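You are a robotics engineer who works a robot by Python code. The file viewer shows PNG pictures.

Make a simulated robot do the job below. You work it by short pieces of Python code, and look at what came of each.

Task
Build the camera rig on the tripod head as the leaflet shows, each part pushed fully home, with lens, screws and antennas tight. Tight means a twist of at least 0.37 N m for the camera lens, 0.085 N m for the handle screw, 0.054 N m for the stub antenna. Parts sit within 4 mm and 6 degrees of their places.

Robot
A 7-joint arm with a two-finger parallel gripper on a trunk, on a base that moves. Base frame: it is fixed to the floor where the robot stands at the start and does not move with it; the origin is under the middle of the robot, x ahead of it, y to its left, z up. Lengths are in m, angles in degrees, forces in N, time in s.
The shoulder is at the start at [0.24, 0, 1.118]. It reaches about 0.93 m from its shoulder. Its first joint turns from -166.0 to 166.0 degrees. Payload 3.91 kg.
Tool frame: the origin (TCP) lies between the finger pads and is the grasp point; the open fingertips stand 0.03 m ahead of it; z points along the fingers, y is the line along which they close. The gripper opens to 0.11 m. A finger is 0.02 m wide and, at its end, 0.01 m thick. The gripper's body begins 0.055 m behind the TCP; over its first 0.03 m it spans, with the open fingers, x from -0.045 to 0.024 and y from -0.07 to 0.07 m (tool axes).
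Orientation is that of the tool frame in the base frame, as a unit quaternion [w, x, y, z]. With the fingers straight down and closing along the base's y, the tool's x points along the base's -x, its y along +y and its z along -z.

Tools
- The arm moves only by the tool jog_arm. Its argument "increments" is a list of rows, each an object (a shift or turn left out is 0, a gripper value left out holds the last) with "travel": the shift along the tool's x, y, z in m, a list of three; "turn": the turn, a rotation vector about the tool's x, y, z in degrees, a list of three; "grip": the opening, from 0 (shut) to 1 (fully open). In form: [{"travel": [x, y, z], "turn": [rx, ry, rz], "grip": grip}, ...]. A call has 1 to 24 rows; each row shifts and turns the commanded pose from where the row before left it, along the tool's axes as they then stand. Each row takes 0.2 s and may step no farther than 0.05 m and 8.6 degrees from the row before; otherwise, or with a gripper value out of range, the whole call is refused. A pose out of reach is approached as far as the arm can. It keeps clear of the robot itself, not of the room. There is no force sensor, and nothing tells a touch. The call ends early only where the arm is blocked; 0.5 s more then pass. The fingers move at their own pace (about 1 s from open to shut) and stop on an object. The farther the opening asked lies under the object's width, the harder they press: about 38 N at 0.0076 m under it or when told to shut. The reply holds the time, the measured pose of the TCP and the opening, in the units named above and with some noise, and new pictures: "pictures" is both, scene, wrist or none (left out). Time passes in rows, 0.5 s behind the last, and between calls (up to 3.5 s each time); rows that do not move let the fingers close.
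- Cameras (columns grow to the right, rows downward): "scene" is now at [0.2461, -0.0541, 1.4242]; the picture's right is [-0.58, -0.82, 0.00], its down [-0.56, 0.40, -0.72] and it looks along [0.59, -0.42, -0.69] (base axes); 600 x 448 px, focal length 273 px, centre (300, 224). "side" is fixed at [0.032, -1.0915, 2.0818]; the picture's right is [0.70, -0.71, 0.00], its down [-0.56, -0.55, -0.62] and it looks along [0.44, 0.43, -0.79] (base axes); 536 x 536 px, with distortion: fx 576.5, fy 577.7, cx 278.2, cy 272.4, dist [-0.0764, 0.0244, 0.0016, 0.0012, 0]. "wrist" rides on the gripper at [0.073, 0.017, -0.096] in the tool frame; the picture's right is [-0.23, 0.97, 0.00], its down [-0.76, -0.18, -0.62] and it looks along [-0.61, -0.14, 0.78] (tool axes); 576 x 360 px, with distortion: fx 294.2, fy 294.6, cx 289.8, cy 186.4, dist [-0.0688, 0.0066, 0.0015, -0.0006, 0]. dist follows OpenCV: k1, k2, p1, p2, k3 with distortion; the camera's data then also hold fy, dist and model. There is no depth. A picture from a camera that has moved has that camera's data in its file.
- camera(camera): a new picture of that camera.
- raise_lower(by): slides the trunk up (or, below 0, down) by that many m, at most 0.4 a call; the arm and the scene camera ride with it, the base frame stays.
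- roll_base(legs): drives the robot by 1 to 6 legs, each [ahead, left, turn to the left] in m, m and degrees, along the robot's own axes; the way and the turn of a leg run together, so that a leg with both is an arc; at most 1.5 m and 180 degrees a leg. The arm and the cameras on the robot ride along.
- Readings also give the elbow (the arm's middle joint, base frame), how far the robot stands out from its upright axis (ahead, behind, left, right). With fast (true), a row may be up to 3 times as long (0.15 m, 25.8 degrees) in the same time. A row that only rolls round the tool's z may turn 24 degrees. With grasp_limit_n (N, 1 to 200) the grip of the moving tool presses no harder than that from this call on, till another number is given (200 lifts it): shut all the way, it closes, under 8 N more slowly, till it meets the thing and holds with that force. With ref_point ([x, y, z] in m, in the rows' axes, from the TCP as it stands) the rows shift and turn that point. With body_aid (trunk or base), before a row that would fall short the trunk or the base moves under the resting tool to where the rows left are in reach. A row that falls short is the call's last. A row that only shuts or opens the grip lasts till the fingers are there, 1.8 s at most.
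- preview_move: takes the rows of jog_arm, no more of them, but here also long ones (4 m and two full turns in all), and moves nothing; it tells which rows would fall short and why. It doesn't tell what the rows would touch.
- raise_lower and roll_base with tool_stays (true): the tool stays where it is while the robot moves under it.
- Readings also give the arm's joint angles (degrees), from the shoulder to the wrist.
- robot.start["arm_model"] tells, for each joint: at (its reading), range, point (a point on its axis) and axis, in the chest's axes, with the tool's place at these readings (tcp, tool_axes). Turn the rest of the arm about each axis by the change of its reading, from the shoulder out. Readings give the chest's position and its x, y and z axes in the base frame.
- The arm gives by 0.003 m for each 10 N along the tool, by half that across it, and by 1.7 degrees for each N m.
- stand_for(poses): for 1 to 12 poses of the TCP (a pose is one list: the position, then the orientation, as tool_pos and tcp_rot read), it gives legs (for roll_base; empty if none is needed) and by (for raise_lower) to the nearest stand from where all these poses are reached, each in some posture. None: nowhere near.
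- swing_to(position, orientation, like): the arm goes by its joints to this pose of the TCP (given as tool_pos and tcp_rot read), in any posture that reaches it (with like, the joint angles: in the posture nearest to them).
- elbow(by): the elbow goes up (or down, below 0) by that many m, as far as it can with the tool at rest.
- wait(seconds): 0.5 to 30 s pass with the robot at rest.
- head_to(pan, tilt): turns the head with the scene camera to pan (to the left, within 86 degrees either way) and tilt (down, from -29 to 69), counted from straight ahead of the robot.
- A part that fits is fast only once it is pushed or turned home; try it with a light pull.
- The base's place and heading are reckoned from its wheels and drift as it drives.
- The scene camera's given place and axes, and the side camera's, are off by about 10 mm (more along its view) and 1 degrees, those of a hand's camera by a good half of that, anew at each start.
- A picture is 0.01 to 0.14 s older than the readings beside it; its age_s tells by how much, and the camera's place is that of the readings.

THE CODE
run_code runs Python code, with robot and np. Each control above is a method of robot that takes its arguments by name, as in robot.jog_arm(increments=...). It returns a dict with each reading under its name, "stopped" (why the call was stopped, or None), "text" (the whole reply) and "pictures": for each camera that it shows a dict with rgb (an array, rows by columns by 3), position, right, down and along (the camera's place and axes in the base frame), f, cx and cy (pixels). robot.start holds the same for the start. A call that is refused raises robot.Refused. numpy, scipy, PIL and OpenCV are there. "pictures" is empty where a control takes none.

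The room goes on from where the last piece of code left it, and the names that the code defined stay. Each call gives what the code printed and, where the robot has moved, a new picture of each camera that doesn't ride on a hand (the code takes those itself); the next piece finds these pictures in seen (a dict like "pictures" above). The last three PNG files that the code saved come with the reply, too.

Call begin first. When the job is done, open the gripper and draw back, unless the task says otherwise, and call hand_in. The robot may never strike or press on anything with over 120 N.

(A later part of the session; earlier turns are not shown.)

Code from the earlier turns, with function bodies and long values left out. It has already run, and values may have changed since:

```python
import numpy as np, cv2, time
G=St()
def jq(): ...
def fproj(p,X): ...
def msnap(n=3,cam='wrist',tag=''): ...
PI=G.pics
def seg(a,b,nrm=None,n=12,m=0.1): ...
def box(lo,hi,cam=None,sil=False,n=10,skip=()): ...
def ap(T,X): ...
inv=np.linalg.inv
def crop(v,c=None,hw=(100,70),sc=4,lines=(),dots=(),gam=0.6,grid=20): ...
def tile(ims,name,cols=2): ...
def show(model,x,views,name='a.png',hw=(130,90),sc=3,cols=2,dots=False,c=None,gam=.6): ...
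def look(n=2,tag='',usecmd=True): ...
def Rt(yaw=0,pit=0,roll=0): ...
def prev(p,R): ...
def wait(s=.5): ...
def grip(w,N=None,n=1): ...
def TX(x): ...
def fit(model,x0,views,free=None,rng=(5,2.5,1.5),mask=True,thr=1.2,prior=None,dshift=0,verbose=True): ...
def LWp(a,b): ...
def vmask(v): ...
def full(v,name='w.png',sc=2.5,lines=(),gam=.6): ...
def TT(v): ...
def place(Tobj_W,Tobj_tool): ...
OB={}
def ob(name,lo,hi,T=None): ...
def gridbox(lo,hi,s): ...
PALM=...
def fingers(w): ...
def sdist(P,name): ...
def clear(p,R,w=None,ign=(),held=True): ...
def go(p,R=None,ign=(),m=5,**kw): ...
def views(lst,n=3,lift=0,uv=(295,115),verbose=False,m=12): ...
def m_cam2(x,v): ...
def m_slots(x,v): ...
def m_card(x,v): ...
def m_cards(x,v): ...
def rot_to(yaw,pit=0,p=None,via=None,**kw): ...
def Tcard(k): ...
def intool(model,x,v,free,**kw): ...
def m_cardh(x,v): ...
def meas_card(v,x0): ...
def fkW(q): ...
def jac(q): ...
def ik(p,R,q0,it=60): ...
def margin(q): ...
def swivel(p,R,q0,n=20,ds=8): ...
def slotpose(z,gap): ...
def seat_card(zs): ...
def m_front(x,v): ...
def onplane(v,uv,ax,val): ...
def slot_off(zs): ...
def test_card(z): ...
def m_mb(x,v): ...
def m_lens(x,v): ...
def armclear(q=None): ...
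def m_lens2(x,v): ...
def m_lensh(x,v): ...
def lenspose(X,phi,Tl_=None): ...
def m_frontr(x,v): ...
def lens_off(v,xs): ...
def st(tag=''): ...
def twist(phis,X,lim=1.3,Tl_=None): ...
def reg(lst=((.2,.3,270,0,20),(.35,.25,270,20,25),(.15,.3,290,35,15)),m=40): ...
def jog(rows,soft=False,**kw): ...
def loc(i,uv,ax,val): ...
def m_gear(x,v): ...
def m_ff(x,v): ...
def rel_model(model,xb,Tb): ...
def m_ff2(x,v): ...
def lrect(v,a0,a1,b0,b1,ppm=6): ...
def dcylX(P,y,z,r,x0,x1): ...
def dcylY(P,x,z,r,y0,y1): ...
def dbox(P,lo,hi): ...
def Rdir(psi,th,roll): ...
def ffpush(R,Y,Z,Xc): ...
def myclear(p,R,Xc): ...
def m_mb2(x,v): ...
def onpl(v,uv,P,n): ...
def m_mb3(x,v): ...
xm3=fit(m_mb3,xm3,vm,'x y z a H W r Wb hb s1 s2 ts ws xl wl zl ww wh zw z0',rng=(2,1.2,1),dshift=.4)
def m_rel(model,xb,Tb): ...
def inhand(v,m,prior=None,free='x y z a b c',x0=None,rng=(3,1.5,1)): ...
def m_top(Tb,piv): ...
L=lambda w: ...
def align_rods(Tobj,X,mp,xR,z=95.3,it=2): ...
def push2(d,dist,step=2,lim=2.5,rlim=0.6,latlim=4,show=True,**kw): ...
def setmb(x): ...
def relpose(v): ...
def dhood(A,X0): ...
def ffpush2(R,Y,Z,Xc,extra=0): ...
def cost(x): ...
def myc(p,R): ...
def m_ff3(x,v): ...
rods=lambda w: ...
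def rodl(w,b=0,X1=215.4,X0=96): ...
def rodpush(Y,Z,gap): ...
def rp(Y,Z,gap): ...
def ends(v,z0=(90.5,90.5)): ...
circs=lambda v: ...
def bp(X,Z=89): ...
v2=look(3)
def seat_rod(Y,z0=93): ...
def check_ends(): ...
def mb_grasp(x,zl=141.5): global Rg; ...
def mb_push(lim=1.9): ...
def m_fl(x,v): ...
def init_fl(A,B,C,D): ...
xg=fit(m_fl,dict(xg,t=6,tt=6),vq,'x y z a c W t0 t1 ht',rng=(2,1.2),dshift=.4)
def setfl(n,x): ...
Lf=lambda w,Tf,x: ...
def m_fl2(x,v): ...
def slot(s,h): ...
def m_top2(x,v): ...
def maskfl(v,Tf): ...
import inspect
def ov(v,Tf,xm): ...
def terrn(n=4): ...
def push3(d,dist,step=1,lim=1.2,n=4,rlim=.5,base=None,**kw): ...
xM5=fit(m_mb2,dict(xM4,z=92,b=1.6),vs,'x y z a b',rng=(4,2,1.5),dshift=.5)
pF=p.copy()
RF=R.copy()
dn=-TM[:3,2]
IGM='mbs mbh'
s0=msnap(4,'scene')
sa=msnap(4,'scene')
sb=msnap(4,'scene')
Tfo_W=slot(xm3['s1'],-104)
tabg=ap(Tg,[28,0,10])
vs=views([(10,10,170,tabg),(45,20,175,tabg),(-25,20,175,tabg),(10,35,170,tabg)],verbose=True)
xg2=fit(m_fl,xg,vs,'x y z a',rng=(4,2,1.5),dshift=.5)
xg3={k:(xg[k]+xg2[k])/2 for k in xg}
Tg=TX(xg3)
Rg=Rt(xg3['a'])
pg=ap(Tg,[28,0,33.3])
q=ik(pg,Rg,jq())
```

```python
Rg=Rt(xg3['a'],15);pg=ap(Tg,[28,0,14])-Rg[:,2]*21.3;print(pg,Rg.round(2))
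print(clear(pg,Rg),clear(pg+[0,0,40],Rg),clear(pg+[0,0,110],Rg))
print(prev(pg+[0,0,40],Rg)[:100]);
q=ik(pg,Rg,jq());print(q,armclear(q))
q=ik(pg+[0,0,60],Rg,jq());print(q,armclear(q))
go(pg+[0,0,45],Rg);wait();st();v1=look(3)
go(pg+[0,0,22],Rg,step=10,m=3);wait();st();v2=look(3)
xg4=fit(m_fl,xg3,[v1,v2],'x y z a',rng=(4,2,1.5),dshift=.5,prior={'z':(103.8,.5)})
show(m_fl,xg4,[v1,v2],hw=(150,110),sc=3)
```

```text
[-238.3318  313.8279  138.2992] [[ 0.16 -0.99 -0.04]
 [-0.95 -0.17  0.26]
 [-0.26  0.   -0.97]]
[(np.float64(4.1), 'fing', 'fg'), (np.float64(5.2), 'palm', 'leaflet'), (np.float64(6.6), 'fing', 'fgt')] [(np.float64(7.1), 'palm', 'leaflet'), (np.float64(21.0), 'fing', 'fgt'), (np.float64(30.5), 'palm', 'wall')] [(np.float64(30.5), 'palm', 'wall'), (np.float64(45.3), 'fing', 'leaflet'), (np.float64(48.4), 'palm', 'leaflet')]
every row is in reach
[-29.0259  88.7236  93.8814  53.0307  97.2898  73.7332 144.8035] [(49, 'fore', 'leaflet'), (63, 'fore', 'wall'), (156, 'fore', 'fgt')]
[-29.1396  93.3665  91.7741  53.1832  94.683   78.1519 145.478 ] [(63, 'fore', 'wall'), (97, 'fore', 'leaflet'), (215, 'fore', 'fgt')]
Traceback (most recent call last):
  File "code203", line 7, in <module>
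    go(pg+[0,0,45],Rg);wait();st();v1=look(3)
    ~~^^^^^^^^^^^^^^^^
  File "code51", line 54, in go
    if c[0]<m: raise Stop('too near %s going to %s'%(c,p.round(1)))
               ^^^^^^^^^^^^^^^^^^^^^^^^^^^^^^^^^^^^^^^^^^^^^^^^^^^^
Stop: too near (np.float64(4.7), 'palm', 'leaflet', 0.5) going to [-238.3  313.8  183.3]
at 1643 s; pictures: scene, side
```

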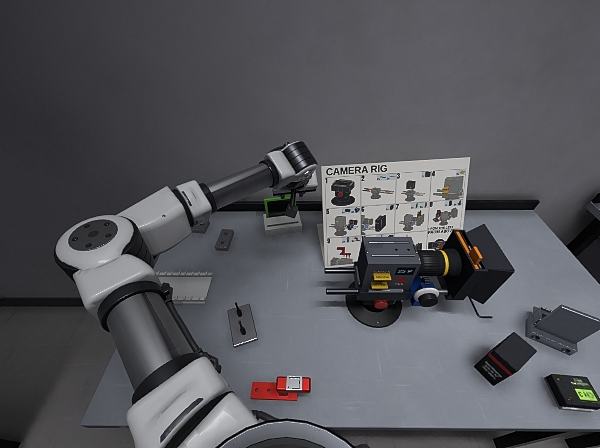

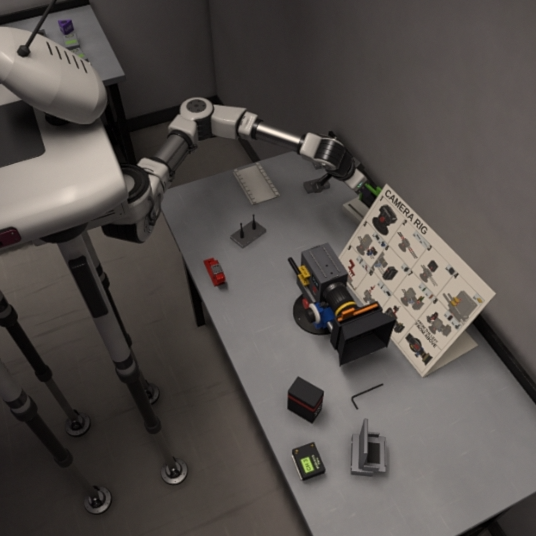

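```python
print(PALM.min(0),PALM.max(0));
for z in np.unique(PALM[:,2].round(0)): 
    P=PALM[abs(PALM[:,2]-z)<.6];print(z,P.min(0)[:2],P.max(0)[:2])
Ti,lo,hi=OB['leaflet'];TL=inv(Ti)
print(ap(TL,np.array([[10,0,0],[10,300,0],[445,0,0],[445,300,0]])).round(1))
print(LWp(0,0),LWp(0,1),LWp(1,0),LWp(1,1))
go([-245,230,260],Rt(10,25));wait();v=look(3)
L=[fproj(v,ap(TL,np.linspace(a,b,20))) for a,b in (([10,-5,0],[10,305,0]),([10,305,0],[200,305,0]),([10,-5,0],[200,-5,0]))]
full(v,'w.png',3,L)
```

```text
[ -52.  -72. -255.] [ 52.  72. -55.]
-255.0 [-52.   -51.21] [52.   51.21]
-237.0 [-52.   -51.21] [52.   51.21]
-219.0 [-52.   -51.21] [52.   51.21]
-201.0 [-52.   -51.21] [52.   51.21]
-183.0 [-52.   -51.21] [52.   51.21]
-165.0 [-52.   -51.21] [52.   51.21]
-147.0 [-52.   -51.21] [52.   51.21]
-129.0 [-52.   -51.21] [52.   51.21]
-122.0 [-48. -72.] [30. 72.]
-110.0 [-48. -72.] [30. 72.]
-97.0 [-48. -72.] [30. 72.]
-85.0 [-48. -72.] [30. 72.]
-78.0 [-45. -70.] [24. 70.]
-70.0 [-45. -70.] [24. 70.]
-62.0 [-45. -70.] [24. 70.]
-55.0 [-45. -70.] [24. 70.]
[[-150.5  252.3  256.1]
 [-132.5  103.6   -3.8]
 [ 282.2  296.4  260.8]
 [ 300.2  147.8    0.9]]
[-145.5209  252.7678  256.196 ] [-127.7095  105.603    -1.1642] [272.2838 295.4151 260.7247] [290.0951 148.2503   3.3644]
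at 1644 s; pictures: scene, side, w.png
```

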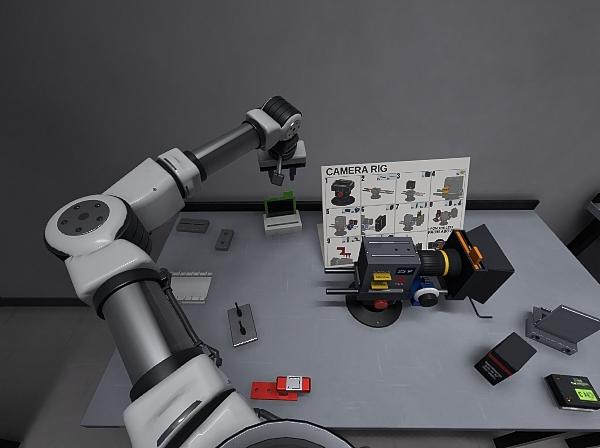

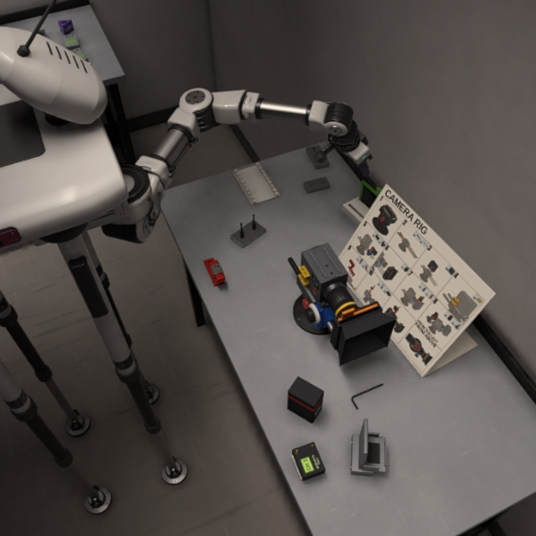

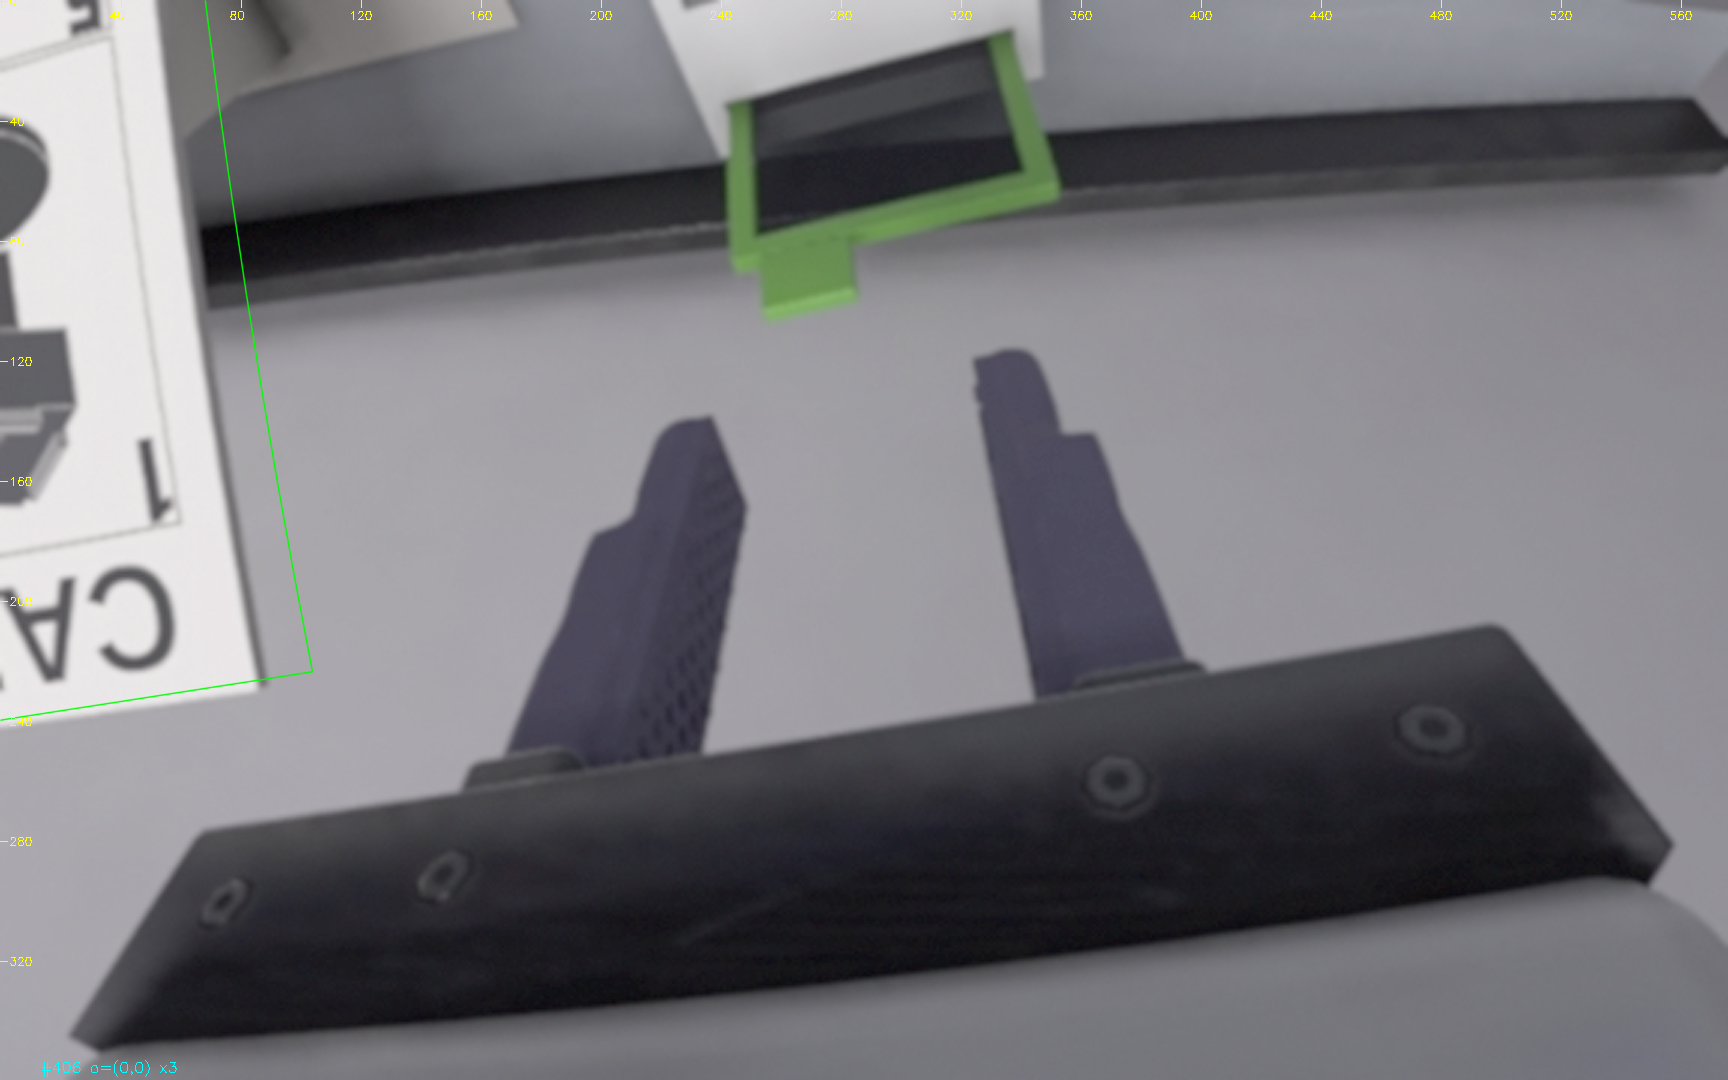

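```python
for pit in (8,10,12):
    Rg=Rt(xg3['a'],pit);pg=ap(Tg,[28,0,14])-Rg[:,2]*20.8
    print(pit,clear(pg,Rg)[:2],clear(pg+[0,0,30],Rg)[:2],ik(pg,Rg,jq()),ik(pg+[0,0,45],Rg,jq()))
Rg=Rt(xg3['a'],11);pg=ap(Tg,[28,0,14])-Rg[:,2]*20.8
go(pg+[-10,-8,70],Rg);go(pg+[0,0,45],Rg,step=12);wait();st();v1=look(3)
go(pg+[0,0,24],Rg,step=10,m=3);wait();st();v2=look(3)
xg4=fit(m_fl,xg3,[v1,v2],'x y z a',rng=(4,2,1.5),dshift=.5,prior={'z':(103.8,.5)})
show(m_fl,xg4,[v1,v2],hw=(150,110),sc=3)
```

```text
8 [(np.float64(4.4), 'fing', 'fg'), (np.float64(6.5), 'palm', 'leaflet')] [(np.float64(9.3), 'palm', 'leaflet'), (np.float64(12.5), 'fing', 'fgt')] [-22.2676  88.3533  92.4085  38.8902  92.7563  80.0406 153.2858] [-22.4037  91.8105  91.157   39.1582  91.539   83.5078 153.3925]
10 [(np.float64(4.1), 'fing', 'fg'), (np.float64(6.3), 'palm', 'leaflet')] [(np.float64(7.3), 'palm', 'leaflet'), (np.float64(12.3), 'fing', 'fgt')] [-24.533   88.3403  92.5369  43.5747  94.2033  78.2975 150.6355] [-24.6741  91.7761  91.1164  43.8532  92.8264  81.7526 150.8227]
12 [(np.float64(3.9), 'fing', 'fg'), (np.float64(5.9), 'palm', 'leaflet')] [(np.float64(6.3), 'palm', 'leaflet'), (np.float64(12.1), 'fing', 'fgt')] [-26.4908  88.3151  92.7105  47.6476  95.7192  76.5954 148.2314] [-26.6427  91.7292  91.1355  47.9485  94.1974  80.0403 148.5012]
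 t 1646.9 p [-238.6  314.8  183.4] err [-0.1 -0.6  0.3] [-0.1 -0.2 -0.2] w 42.3 q [-26.  91.  90.  46.  94.  81. 150.] elb [-324.  -73.  379.] (48, 'fore', 'wall')
 t 1648.4 p [-239.6  315.9  162. ] err [-1.   0.5 -0.1] [-0.1 -0.2 -0.2] w 42.3 q [-26.  90.  91.  46.  95.  79. 150.] elb [-322.  -73.  368.] (47, 'fore', 'wall')
fit n [124, 123] med 0.30 x=-266.89(0.40) y=314.53(0.70) z=103.89(0.36) a=9.84(0.11)
 shifts [[-0.2, -0.5, 0.2], [0.2, 0.5, -0.4]]
at 1648 s; pictures: scene, side, a.png
```

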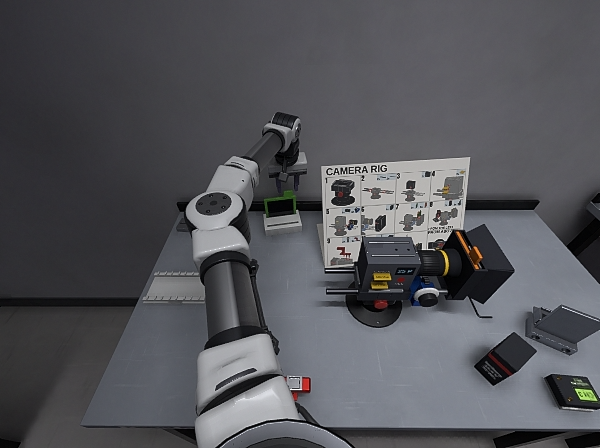

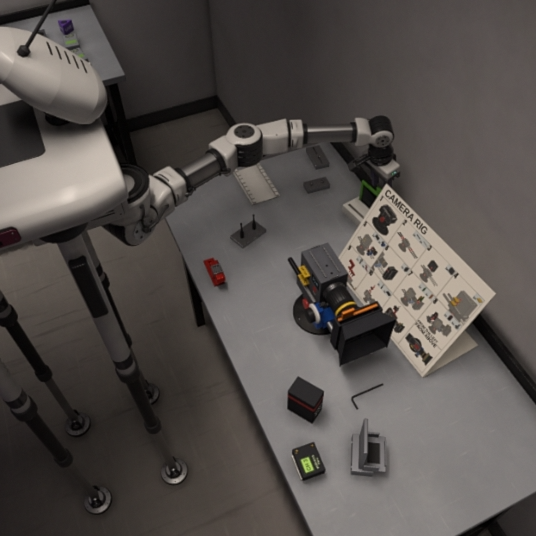

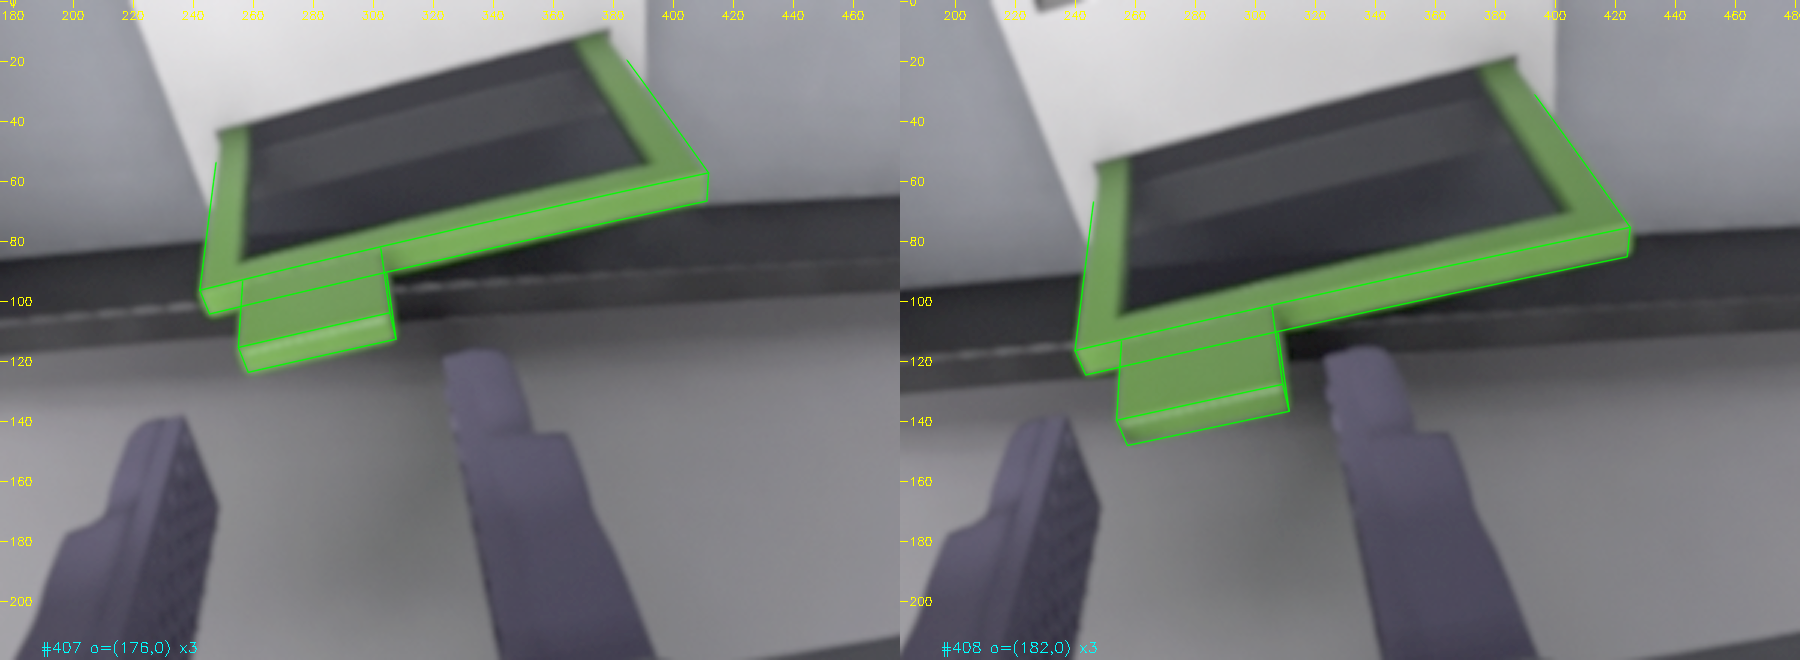

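```python
Tg=TX(xg4);pg=ap(Tg,[28,0,14])-Rg[:,2]*20.8-Rg[:,1]*.4
go(pg,Rg,step=6,m=2);wait();st();v1=look(3)
grip(0,N=15,n=4);wait();grip(0,N=45,n=3);wait();st();v2=look(3)
xa=fit(m_fl,xg4,[v1],'x y a',rng=(2,1.5));xb=fit(m_fl,xa,[v2],'x y a',rng=(2,1.5))
show(m_fl,xb,[v1,v2],hw=(150,110),sc=3)
```

```text
t 1650.0 p [-237.8  314.1  138.3] err [ 0.4 -1.3  0. ] [-0.1 -0.2 -0.2] w 42.3 q [-26.  88.  92.  46.  95.  78. 150.] elb [-322.  -73.  357.] (48, 'fore', 'wall')
 t 1653.5 p [-237.8  314.1  138.4] err [ 0.4 -1.3  0.1] [-0.1 -0.2 -0.2] w 28.9 q [-26.  88.  92.  46.  95.  78. 150.] elb [-322.  -73.  357.] (48, 'fore', 'wall')
fit n [103] med 0.28 x=-266.72(0.05) y=314.39(0.08) a=9.47(0.16)
fit n [63] med 0.23 x=-266.47(0.07) y=314.29(0.08) a=9.69(0.16)
at 1654 s; pictures: scene, side, a.png
```

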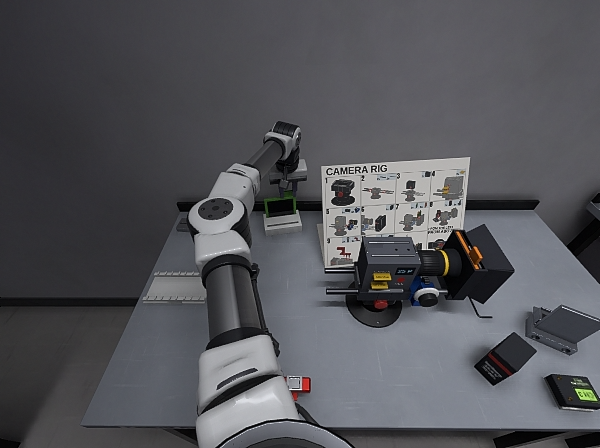

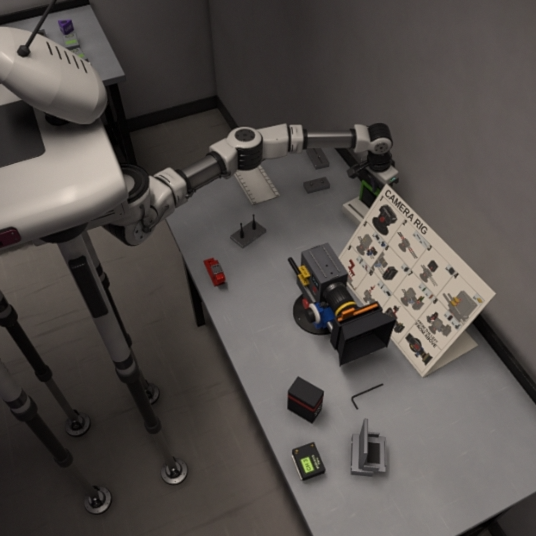

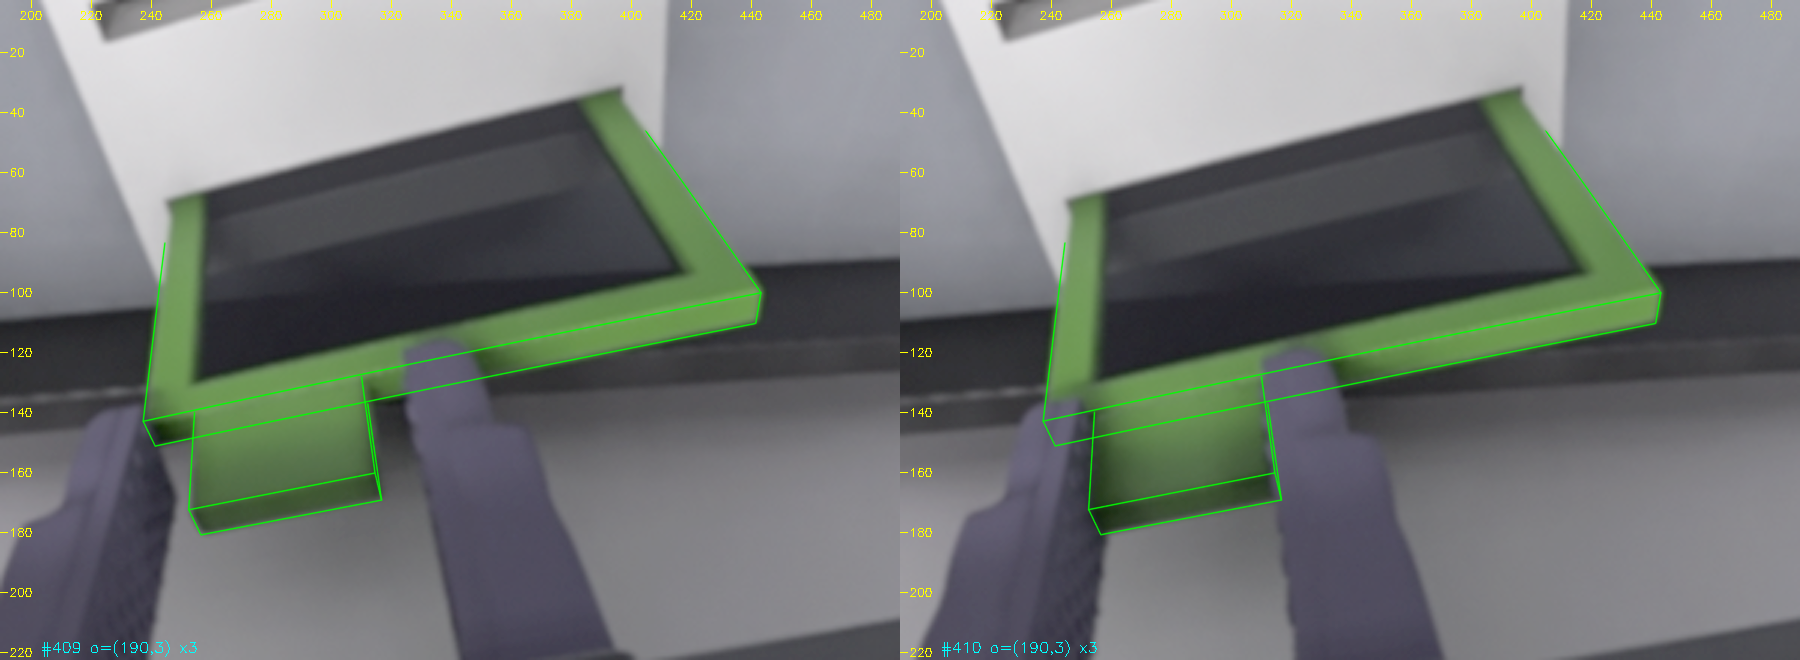

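```python
Tfg0=inv(TT(v2))@TX(xb);print(Tfg0.round(3))
for k in('fg','fgt'): OB.pop(k)
ok=push2([0,0,1],36,step=6,lim=3,show=True)
G.held=ap(Tfg0,gridbox([-52,-3,-104],[52,3,0],8))
go(G.p+[0,-25,25],ign='held:fholder',step=12);go([-250,220,300],Rt(10,11),step=20);wait(1);st()
v=look(4)
def m_flh(x,v):
    def ef(cam):
        b=x['bw'];s=np.sign(cam[1]);W=x['W']/2;Hh=x['Hh']
        E=box([-W,-3,-Hh],[W,3,0],n=14)
        E+=[seg([-W+b,s*3,-b],[W-b,s*3,-b],n=14),seg([-W+b,s*3,-b],[-W+b,s*3,-Hh+b],n=12),seg([W-b,s*3,-b],[W-b,s*3,-Hh+b],n=12)] if x.get('inner',0) else []
        E+=[seg([16,y,23.6],[40,y,23.6],n=6) for y in(3,-3)]
        return E
    return TT(v)@Tfg0@TX(x),ef
xh=dict(x=0,y=0,z=0,a=0,b=0,c=0,W=103.6,Hh=104,bw=7.5)
xh1=fit(m_flh,xh,[v],'x y z a b c Hh',rng=(3,2,1.5),prior={'x':(0,.3),'y':(0,.3),'z':(0,.3),'Hh':(104,.5)})
show(m_flh,xh1,[v],hw=(150,110),sc=6,dots=True)
```

```text
[[-0.    -0.982 -0.189  2.451]
 [-1.     0.001 -0.005 28.351]
 [ 0.005  0.189 -0.982 34.455]
 [ 0.     0.     0.     1.   ]]
s 6.0 at [-237.9  315.8  145.3] lag -1.0 lat [0.3 0.3 0. ] drot [0.  0.1 0. ] w 28.9
s 12.0 at [-237.8  316.7  150.7] lag -0.4 lat [0.4 1.3 0. ] drot [-0.1  0.  -0. ] w 28.9
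s 18.0 at [-238.3  317.1  156.1] lag 0.2 lat [-0.1  1.6  0. ] drot [-0. -0.  0.] w 28.9
s 24.0 at [-238.7  315.7  161.7] lag 0.6 lat [-0.4  0.2  0. ] drot [-0.1  0.1  0. ] w 28.9
s 30.0 at [-236.9  315.5  168.5] lag -0.2 lat [1.4 0.  0. ] drot [ 0. -0.  0.] w 28.9
s 36.0 at [-237.4  315.6  173.5] lag 0.8 lat [0.8 0.1 0. ] drot [ 0. -0. -0.] w 28.9
 t 1661.9 p [-250.5  220.6  300.3] err [-0.5  0.5  0.2] [-0.  -0.3 -0.4] w 28.9 q [-43. 100.  83.  76.  89.  91. 137.] elb [-415. -133.  440.] (144, 'fore', 'wall')
fit n [88] med 0.15 x=-0.04(0.14) y=-0.29(0.16) z=0.08(0.18) a=0.58(0.14) b=-0.17(0.13) c=0.52(0.13) Hh=104.10(0.44)
at 1662 s; pictures: scene, side, a.png
```

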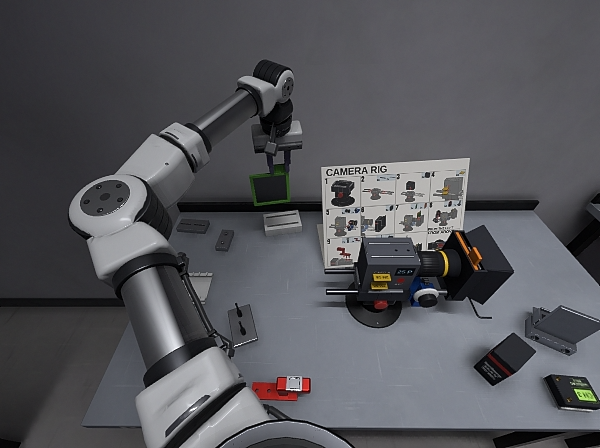

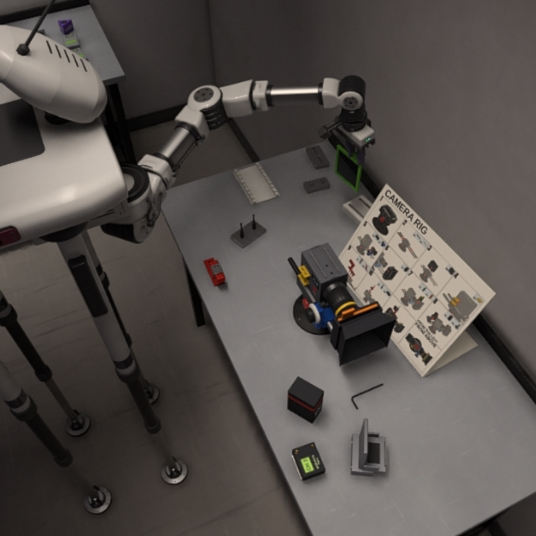

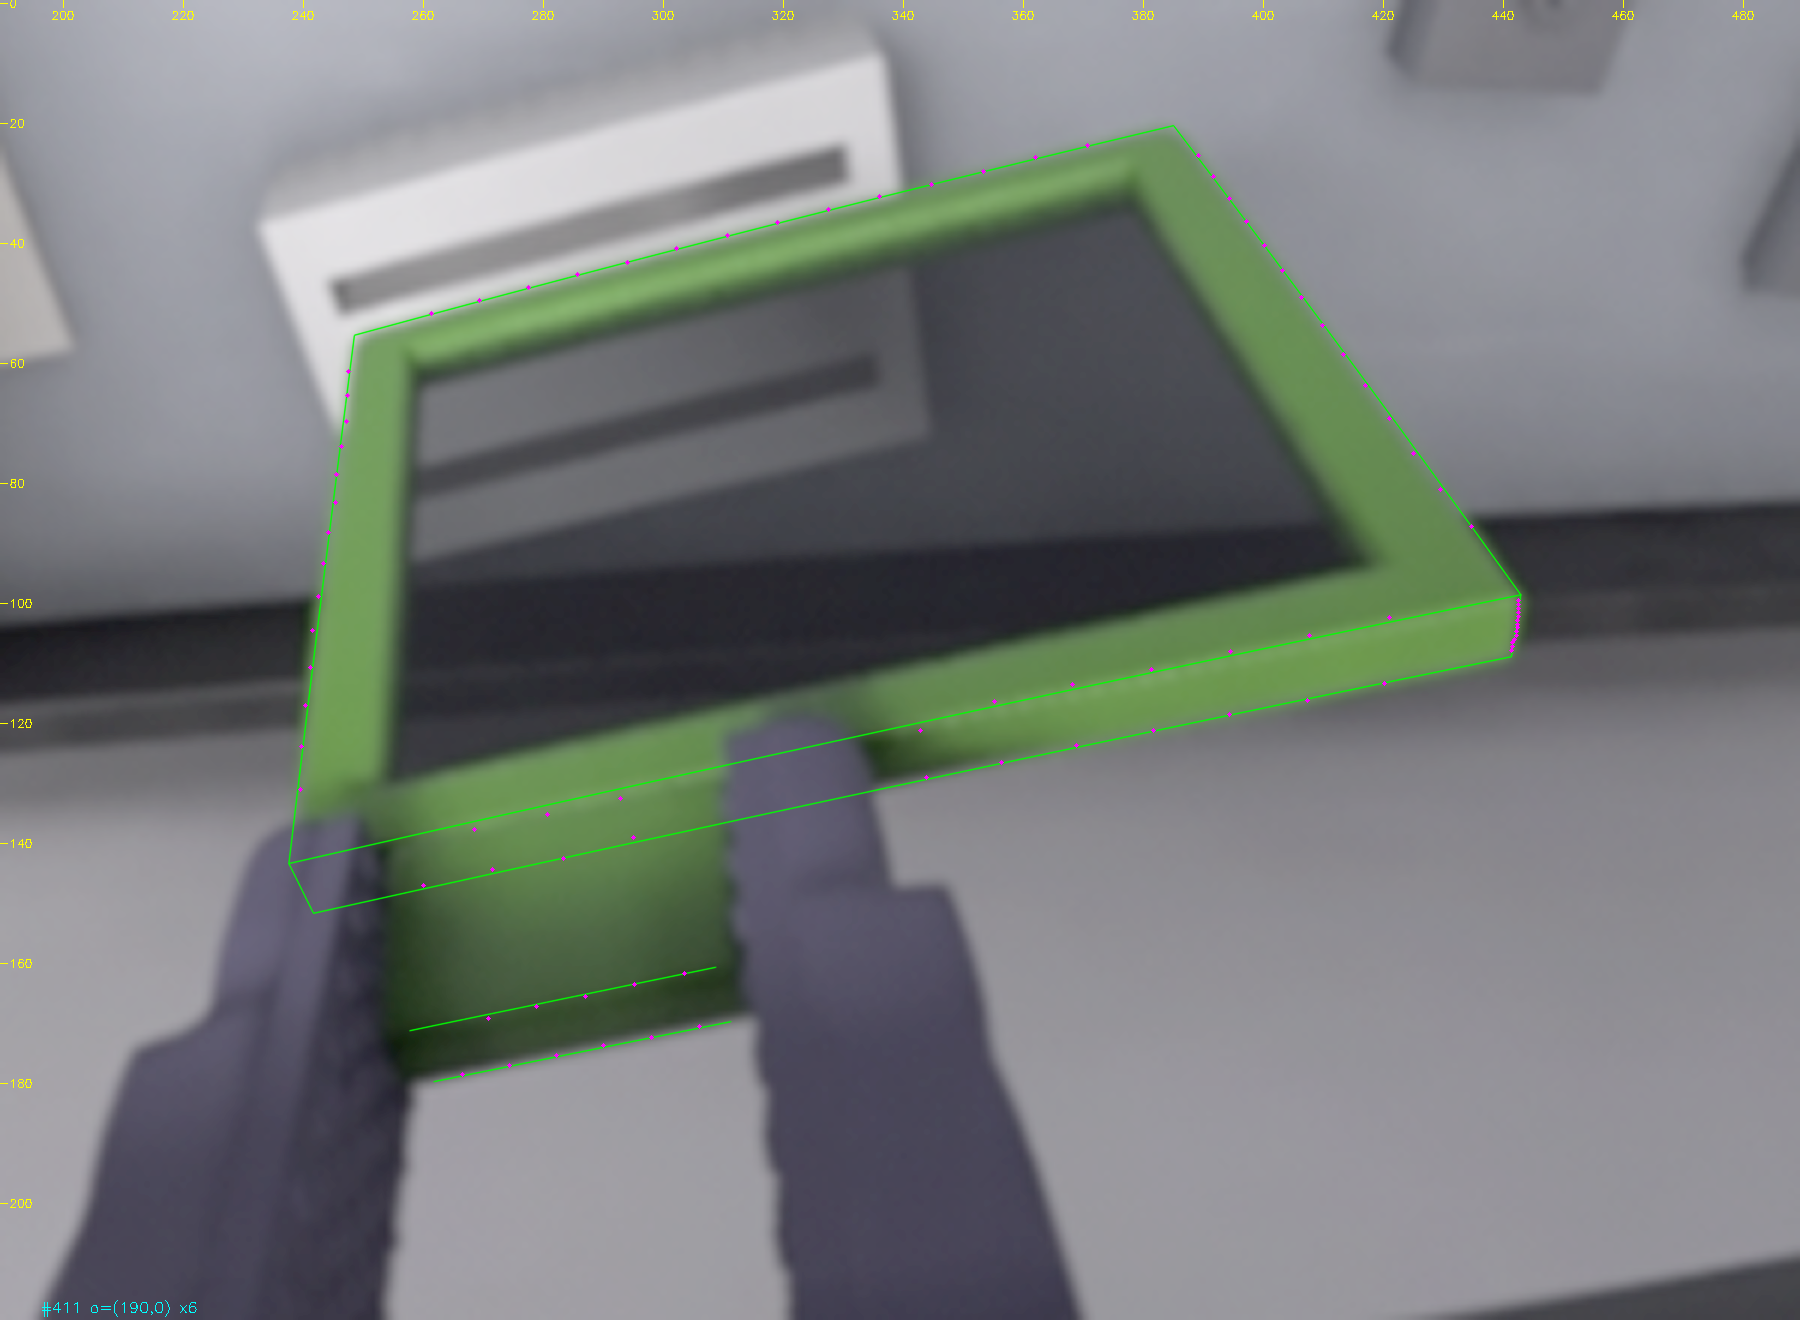

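```python
Tfg=Tfg0@TX(xh1);G.held=ap(Tfg,gridbox([-52,-3,-104],[52,3,0],8))
go([-250,120,380],Rt(20,11));go([-60,30,410],Rt(60,11))
p,R=place(slot(xm3['s2'],45),Tfg);print(p,R.round(2),ik(p,R,jq()))
go(p,R);wait(1);st();v1=look(3)
p,R=place(slot(xm3['s2'],18),Tfg);go(p,R,ign='held:fot held:mbh',step=10);wait(1);st();v2=look(3)
for v in(v1,v2): maskfl(v,Tfg)
Tcur=Tfg
xM6=fit(m_mb2,xM5,[v1,v2],'x y a',rng=(4,2,1.5),dshift=.5)
show(m_mb2,xM6,[v1,v2],hw=(150,110),sc=3,dots=True)
```

```text
[184.4881  28.7254 399.2395] [[ 0.98 -0.02 -0.21]
 [-0.02 -1.    0.01]
 [-0.21 -0.   -0.98]] [ 11.2755 118.2585  97.7843  61.7243  65.6634 108.5243  19.2458]
 t 1668.6 p [185.1  28.3 399. ] err [ 0.5 -0.3 -0.1] [ 0.1  0.2 -0.3] w 28.9 q [ 11. 117.  95.  63.  68. 110.  18.] elb [-104. -103.  533.] (253, 'upper', 'body')
 t 1670.5 p [182.2  28.6 372.3] err [-1.3 -0.1  0.1] [ 0.1  0.2 -0.3] w 28.9 q [  9. 115.  95.  66.  69. 107.  17.] elb [-111.  -97.  523.] (245, 'upper', 'body')
fit n [44, 20] med 0.11 x=151.92(0.39) y=1.31(0.40) a=-0.22(0.18)
 shifts [[-0.1, -0.1, -0.1], [0.1, 0.1, -0.1]]
at 1671 s; pictures: scene, side, a.png
```

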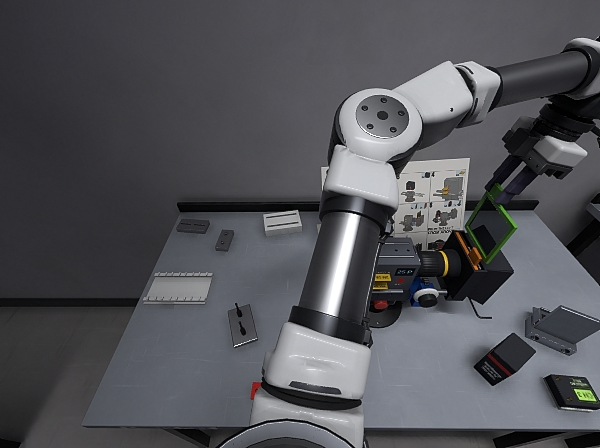

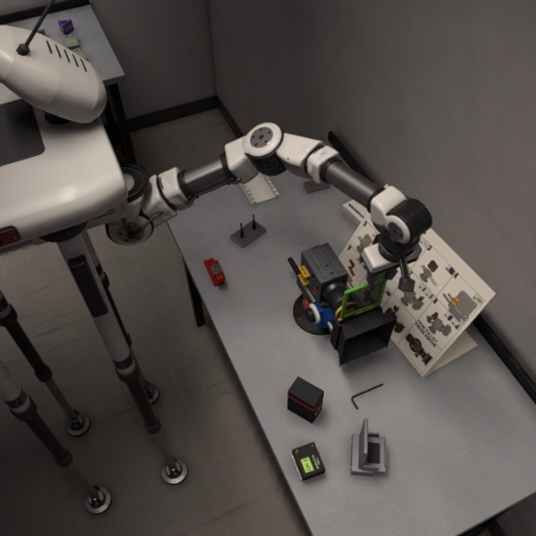

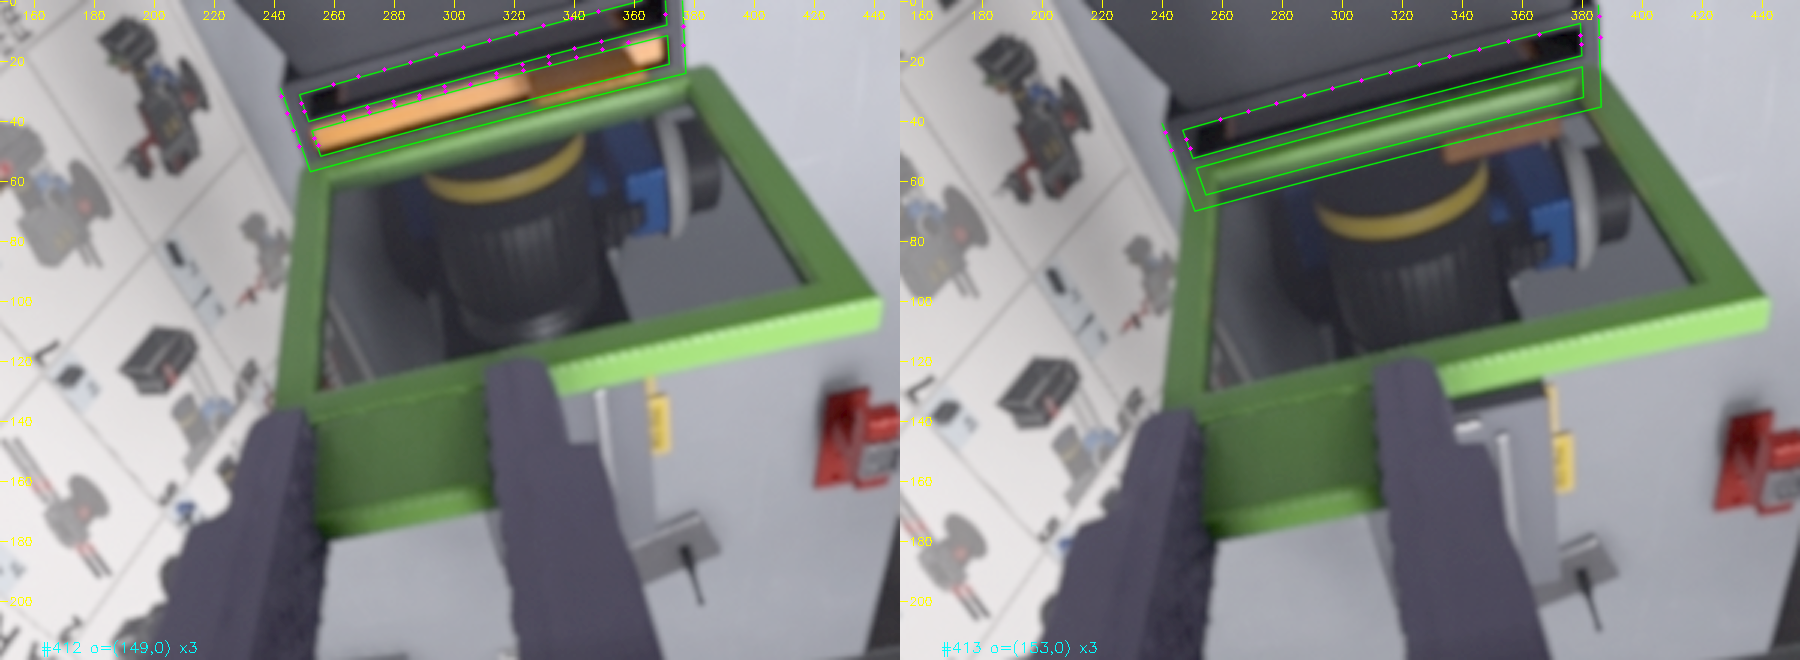

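```python
TM=TX(xM6);IGF='held:fot held:mbh held:mbs'
p,R=place(slot(xm3['s2'],3),Tfg);go(p,R,ign=IGF,step=5);wait(1);st();v=look(4);maskfl(v,Tfg)
x=fit(m_mb2,xM6,[v],'x y',rng=(2,1.5))
xh2=fit(m_flh,xh1,[dict(v,mask=vmask(PI[411]))],'x y',rng=(2,1.5))
s_=msnap(4,'scene')
Tw=TT(v)@Tfg
L=[fproj(v,ap(Tw,np.linspace(a,b,20))) for a,b in (([-52,-3,-104],[52,-3,-104]),([-52,-3,-104],[-52,-3,-30]),([52,-3,-104],[52,-3,-30]))]
T,ef=m_top2(x,v);L+=[fproj(v,ap(T,e['line'])) for e in ef(None)]
tile([crop(v,(315,50),(85,40),10,L),crop(v,(315,50),(85,40),10)],'w.png',1);tile([crop(s_,(480,245),(50,45),10)],'a.png')
```

```text
t 1672.5 p [183.4  29.3 356.3] err [-0.3 -0.1 -0.8] [0.1 0.2 0.1] w 28.9 q [  9. 114.  96.  67.  69. 106.  16.] elb [-112.  -93.  517.] (239, 'upper', 'body')
fit n [11] med 0.06 x=152.05(0.15) y=0.94(0.23)
fit n [72] med 0.20 x=-0.00(0.06) y=-0.16(0.07)
at 1673 s; pictures: scene, side, w.png, a.png
```

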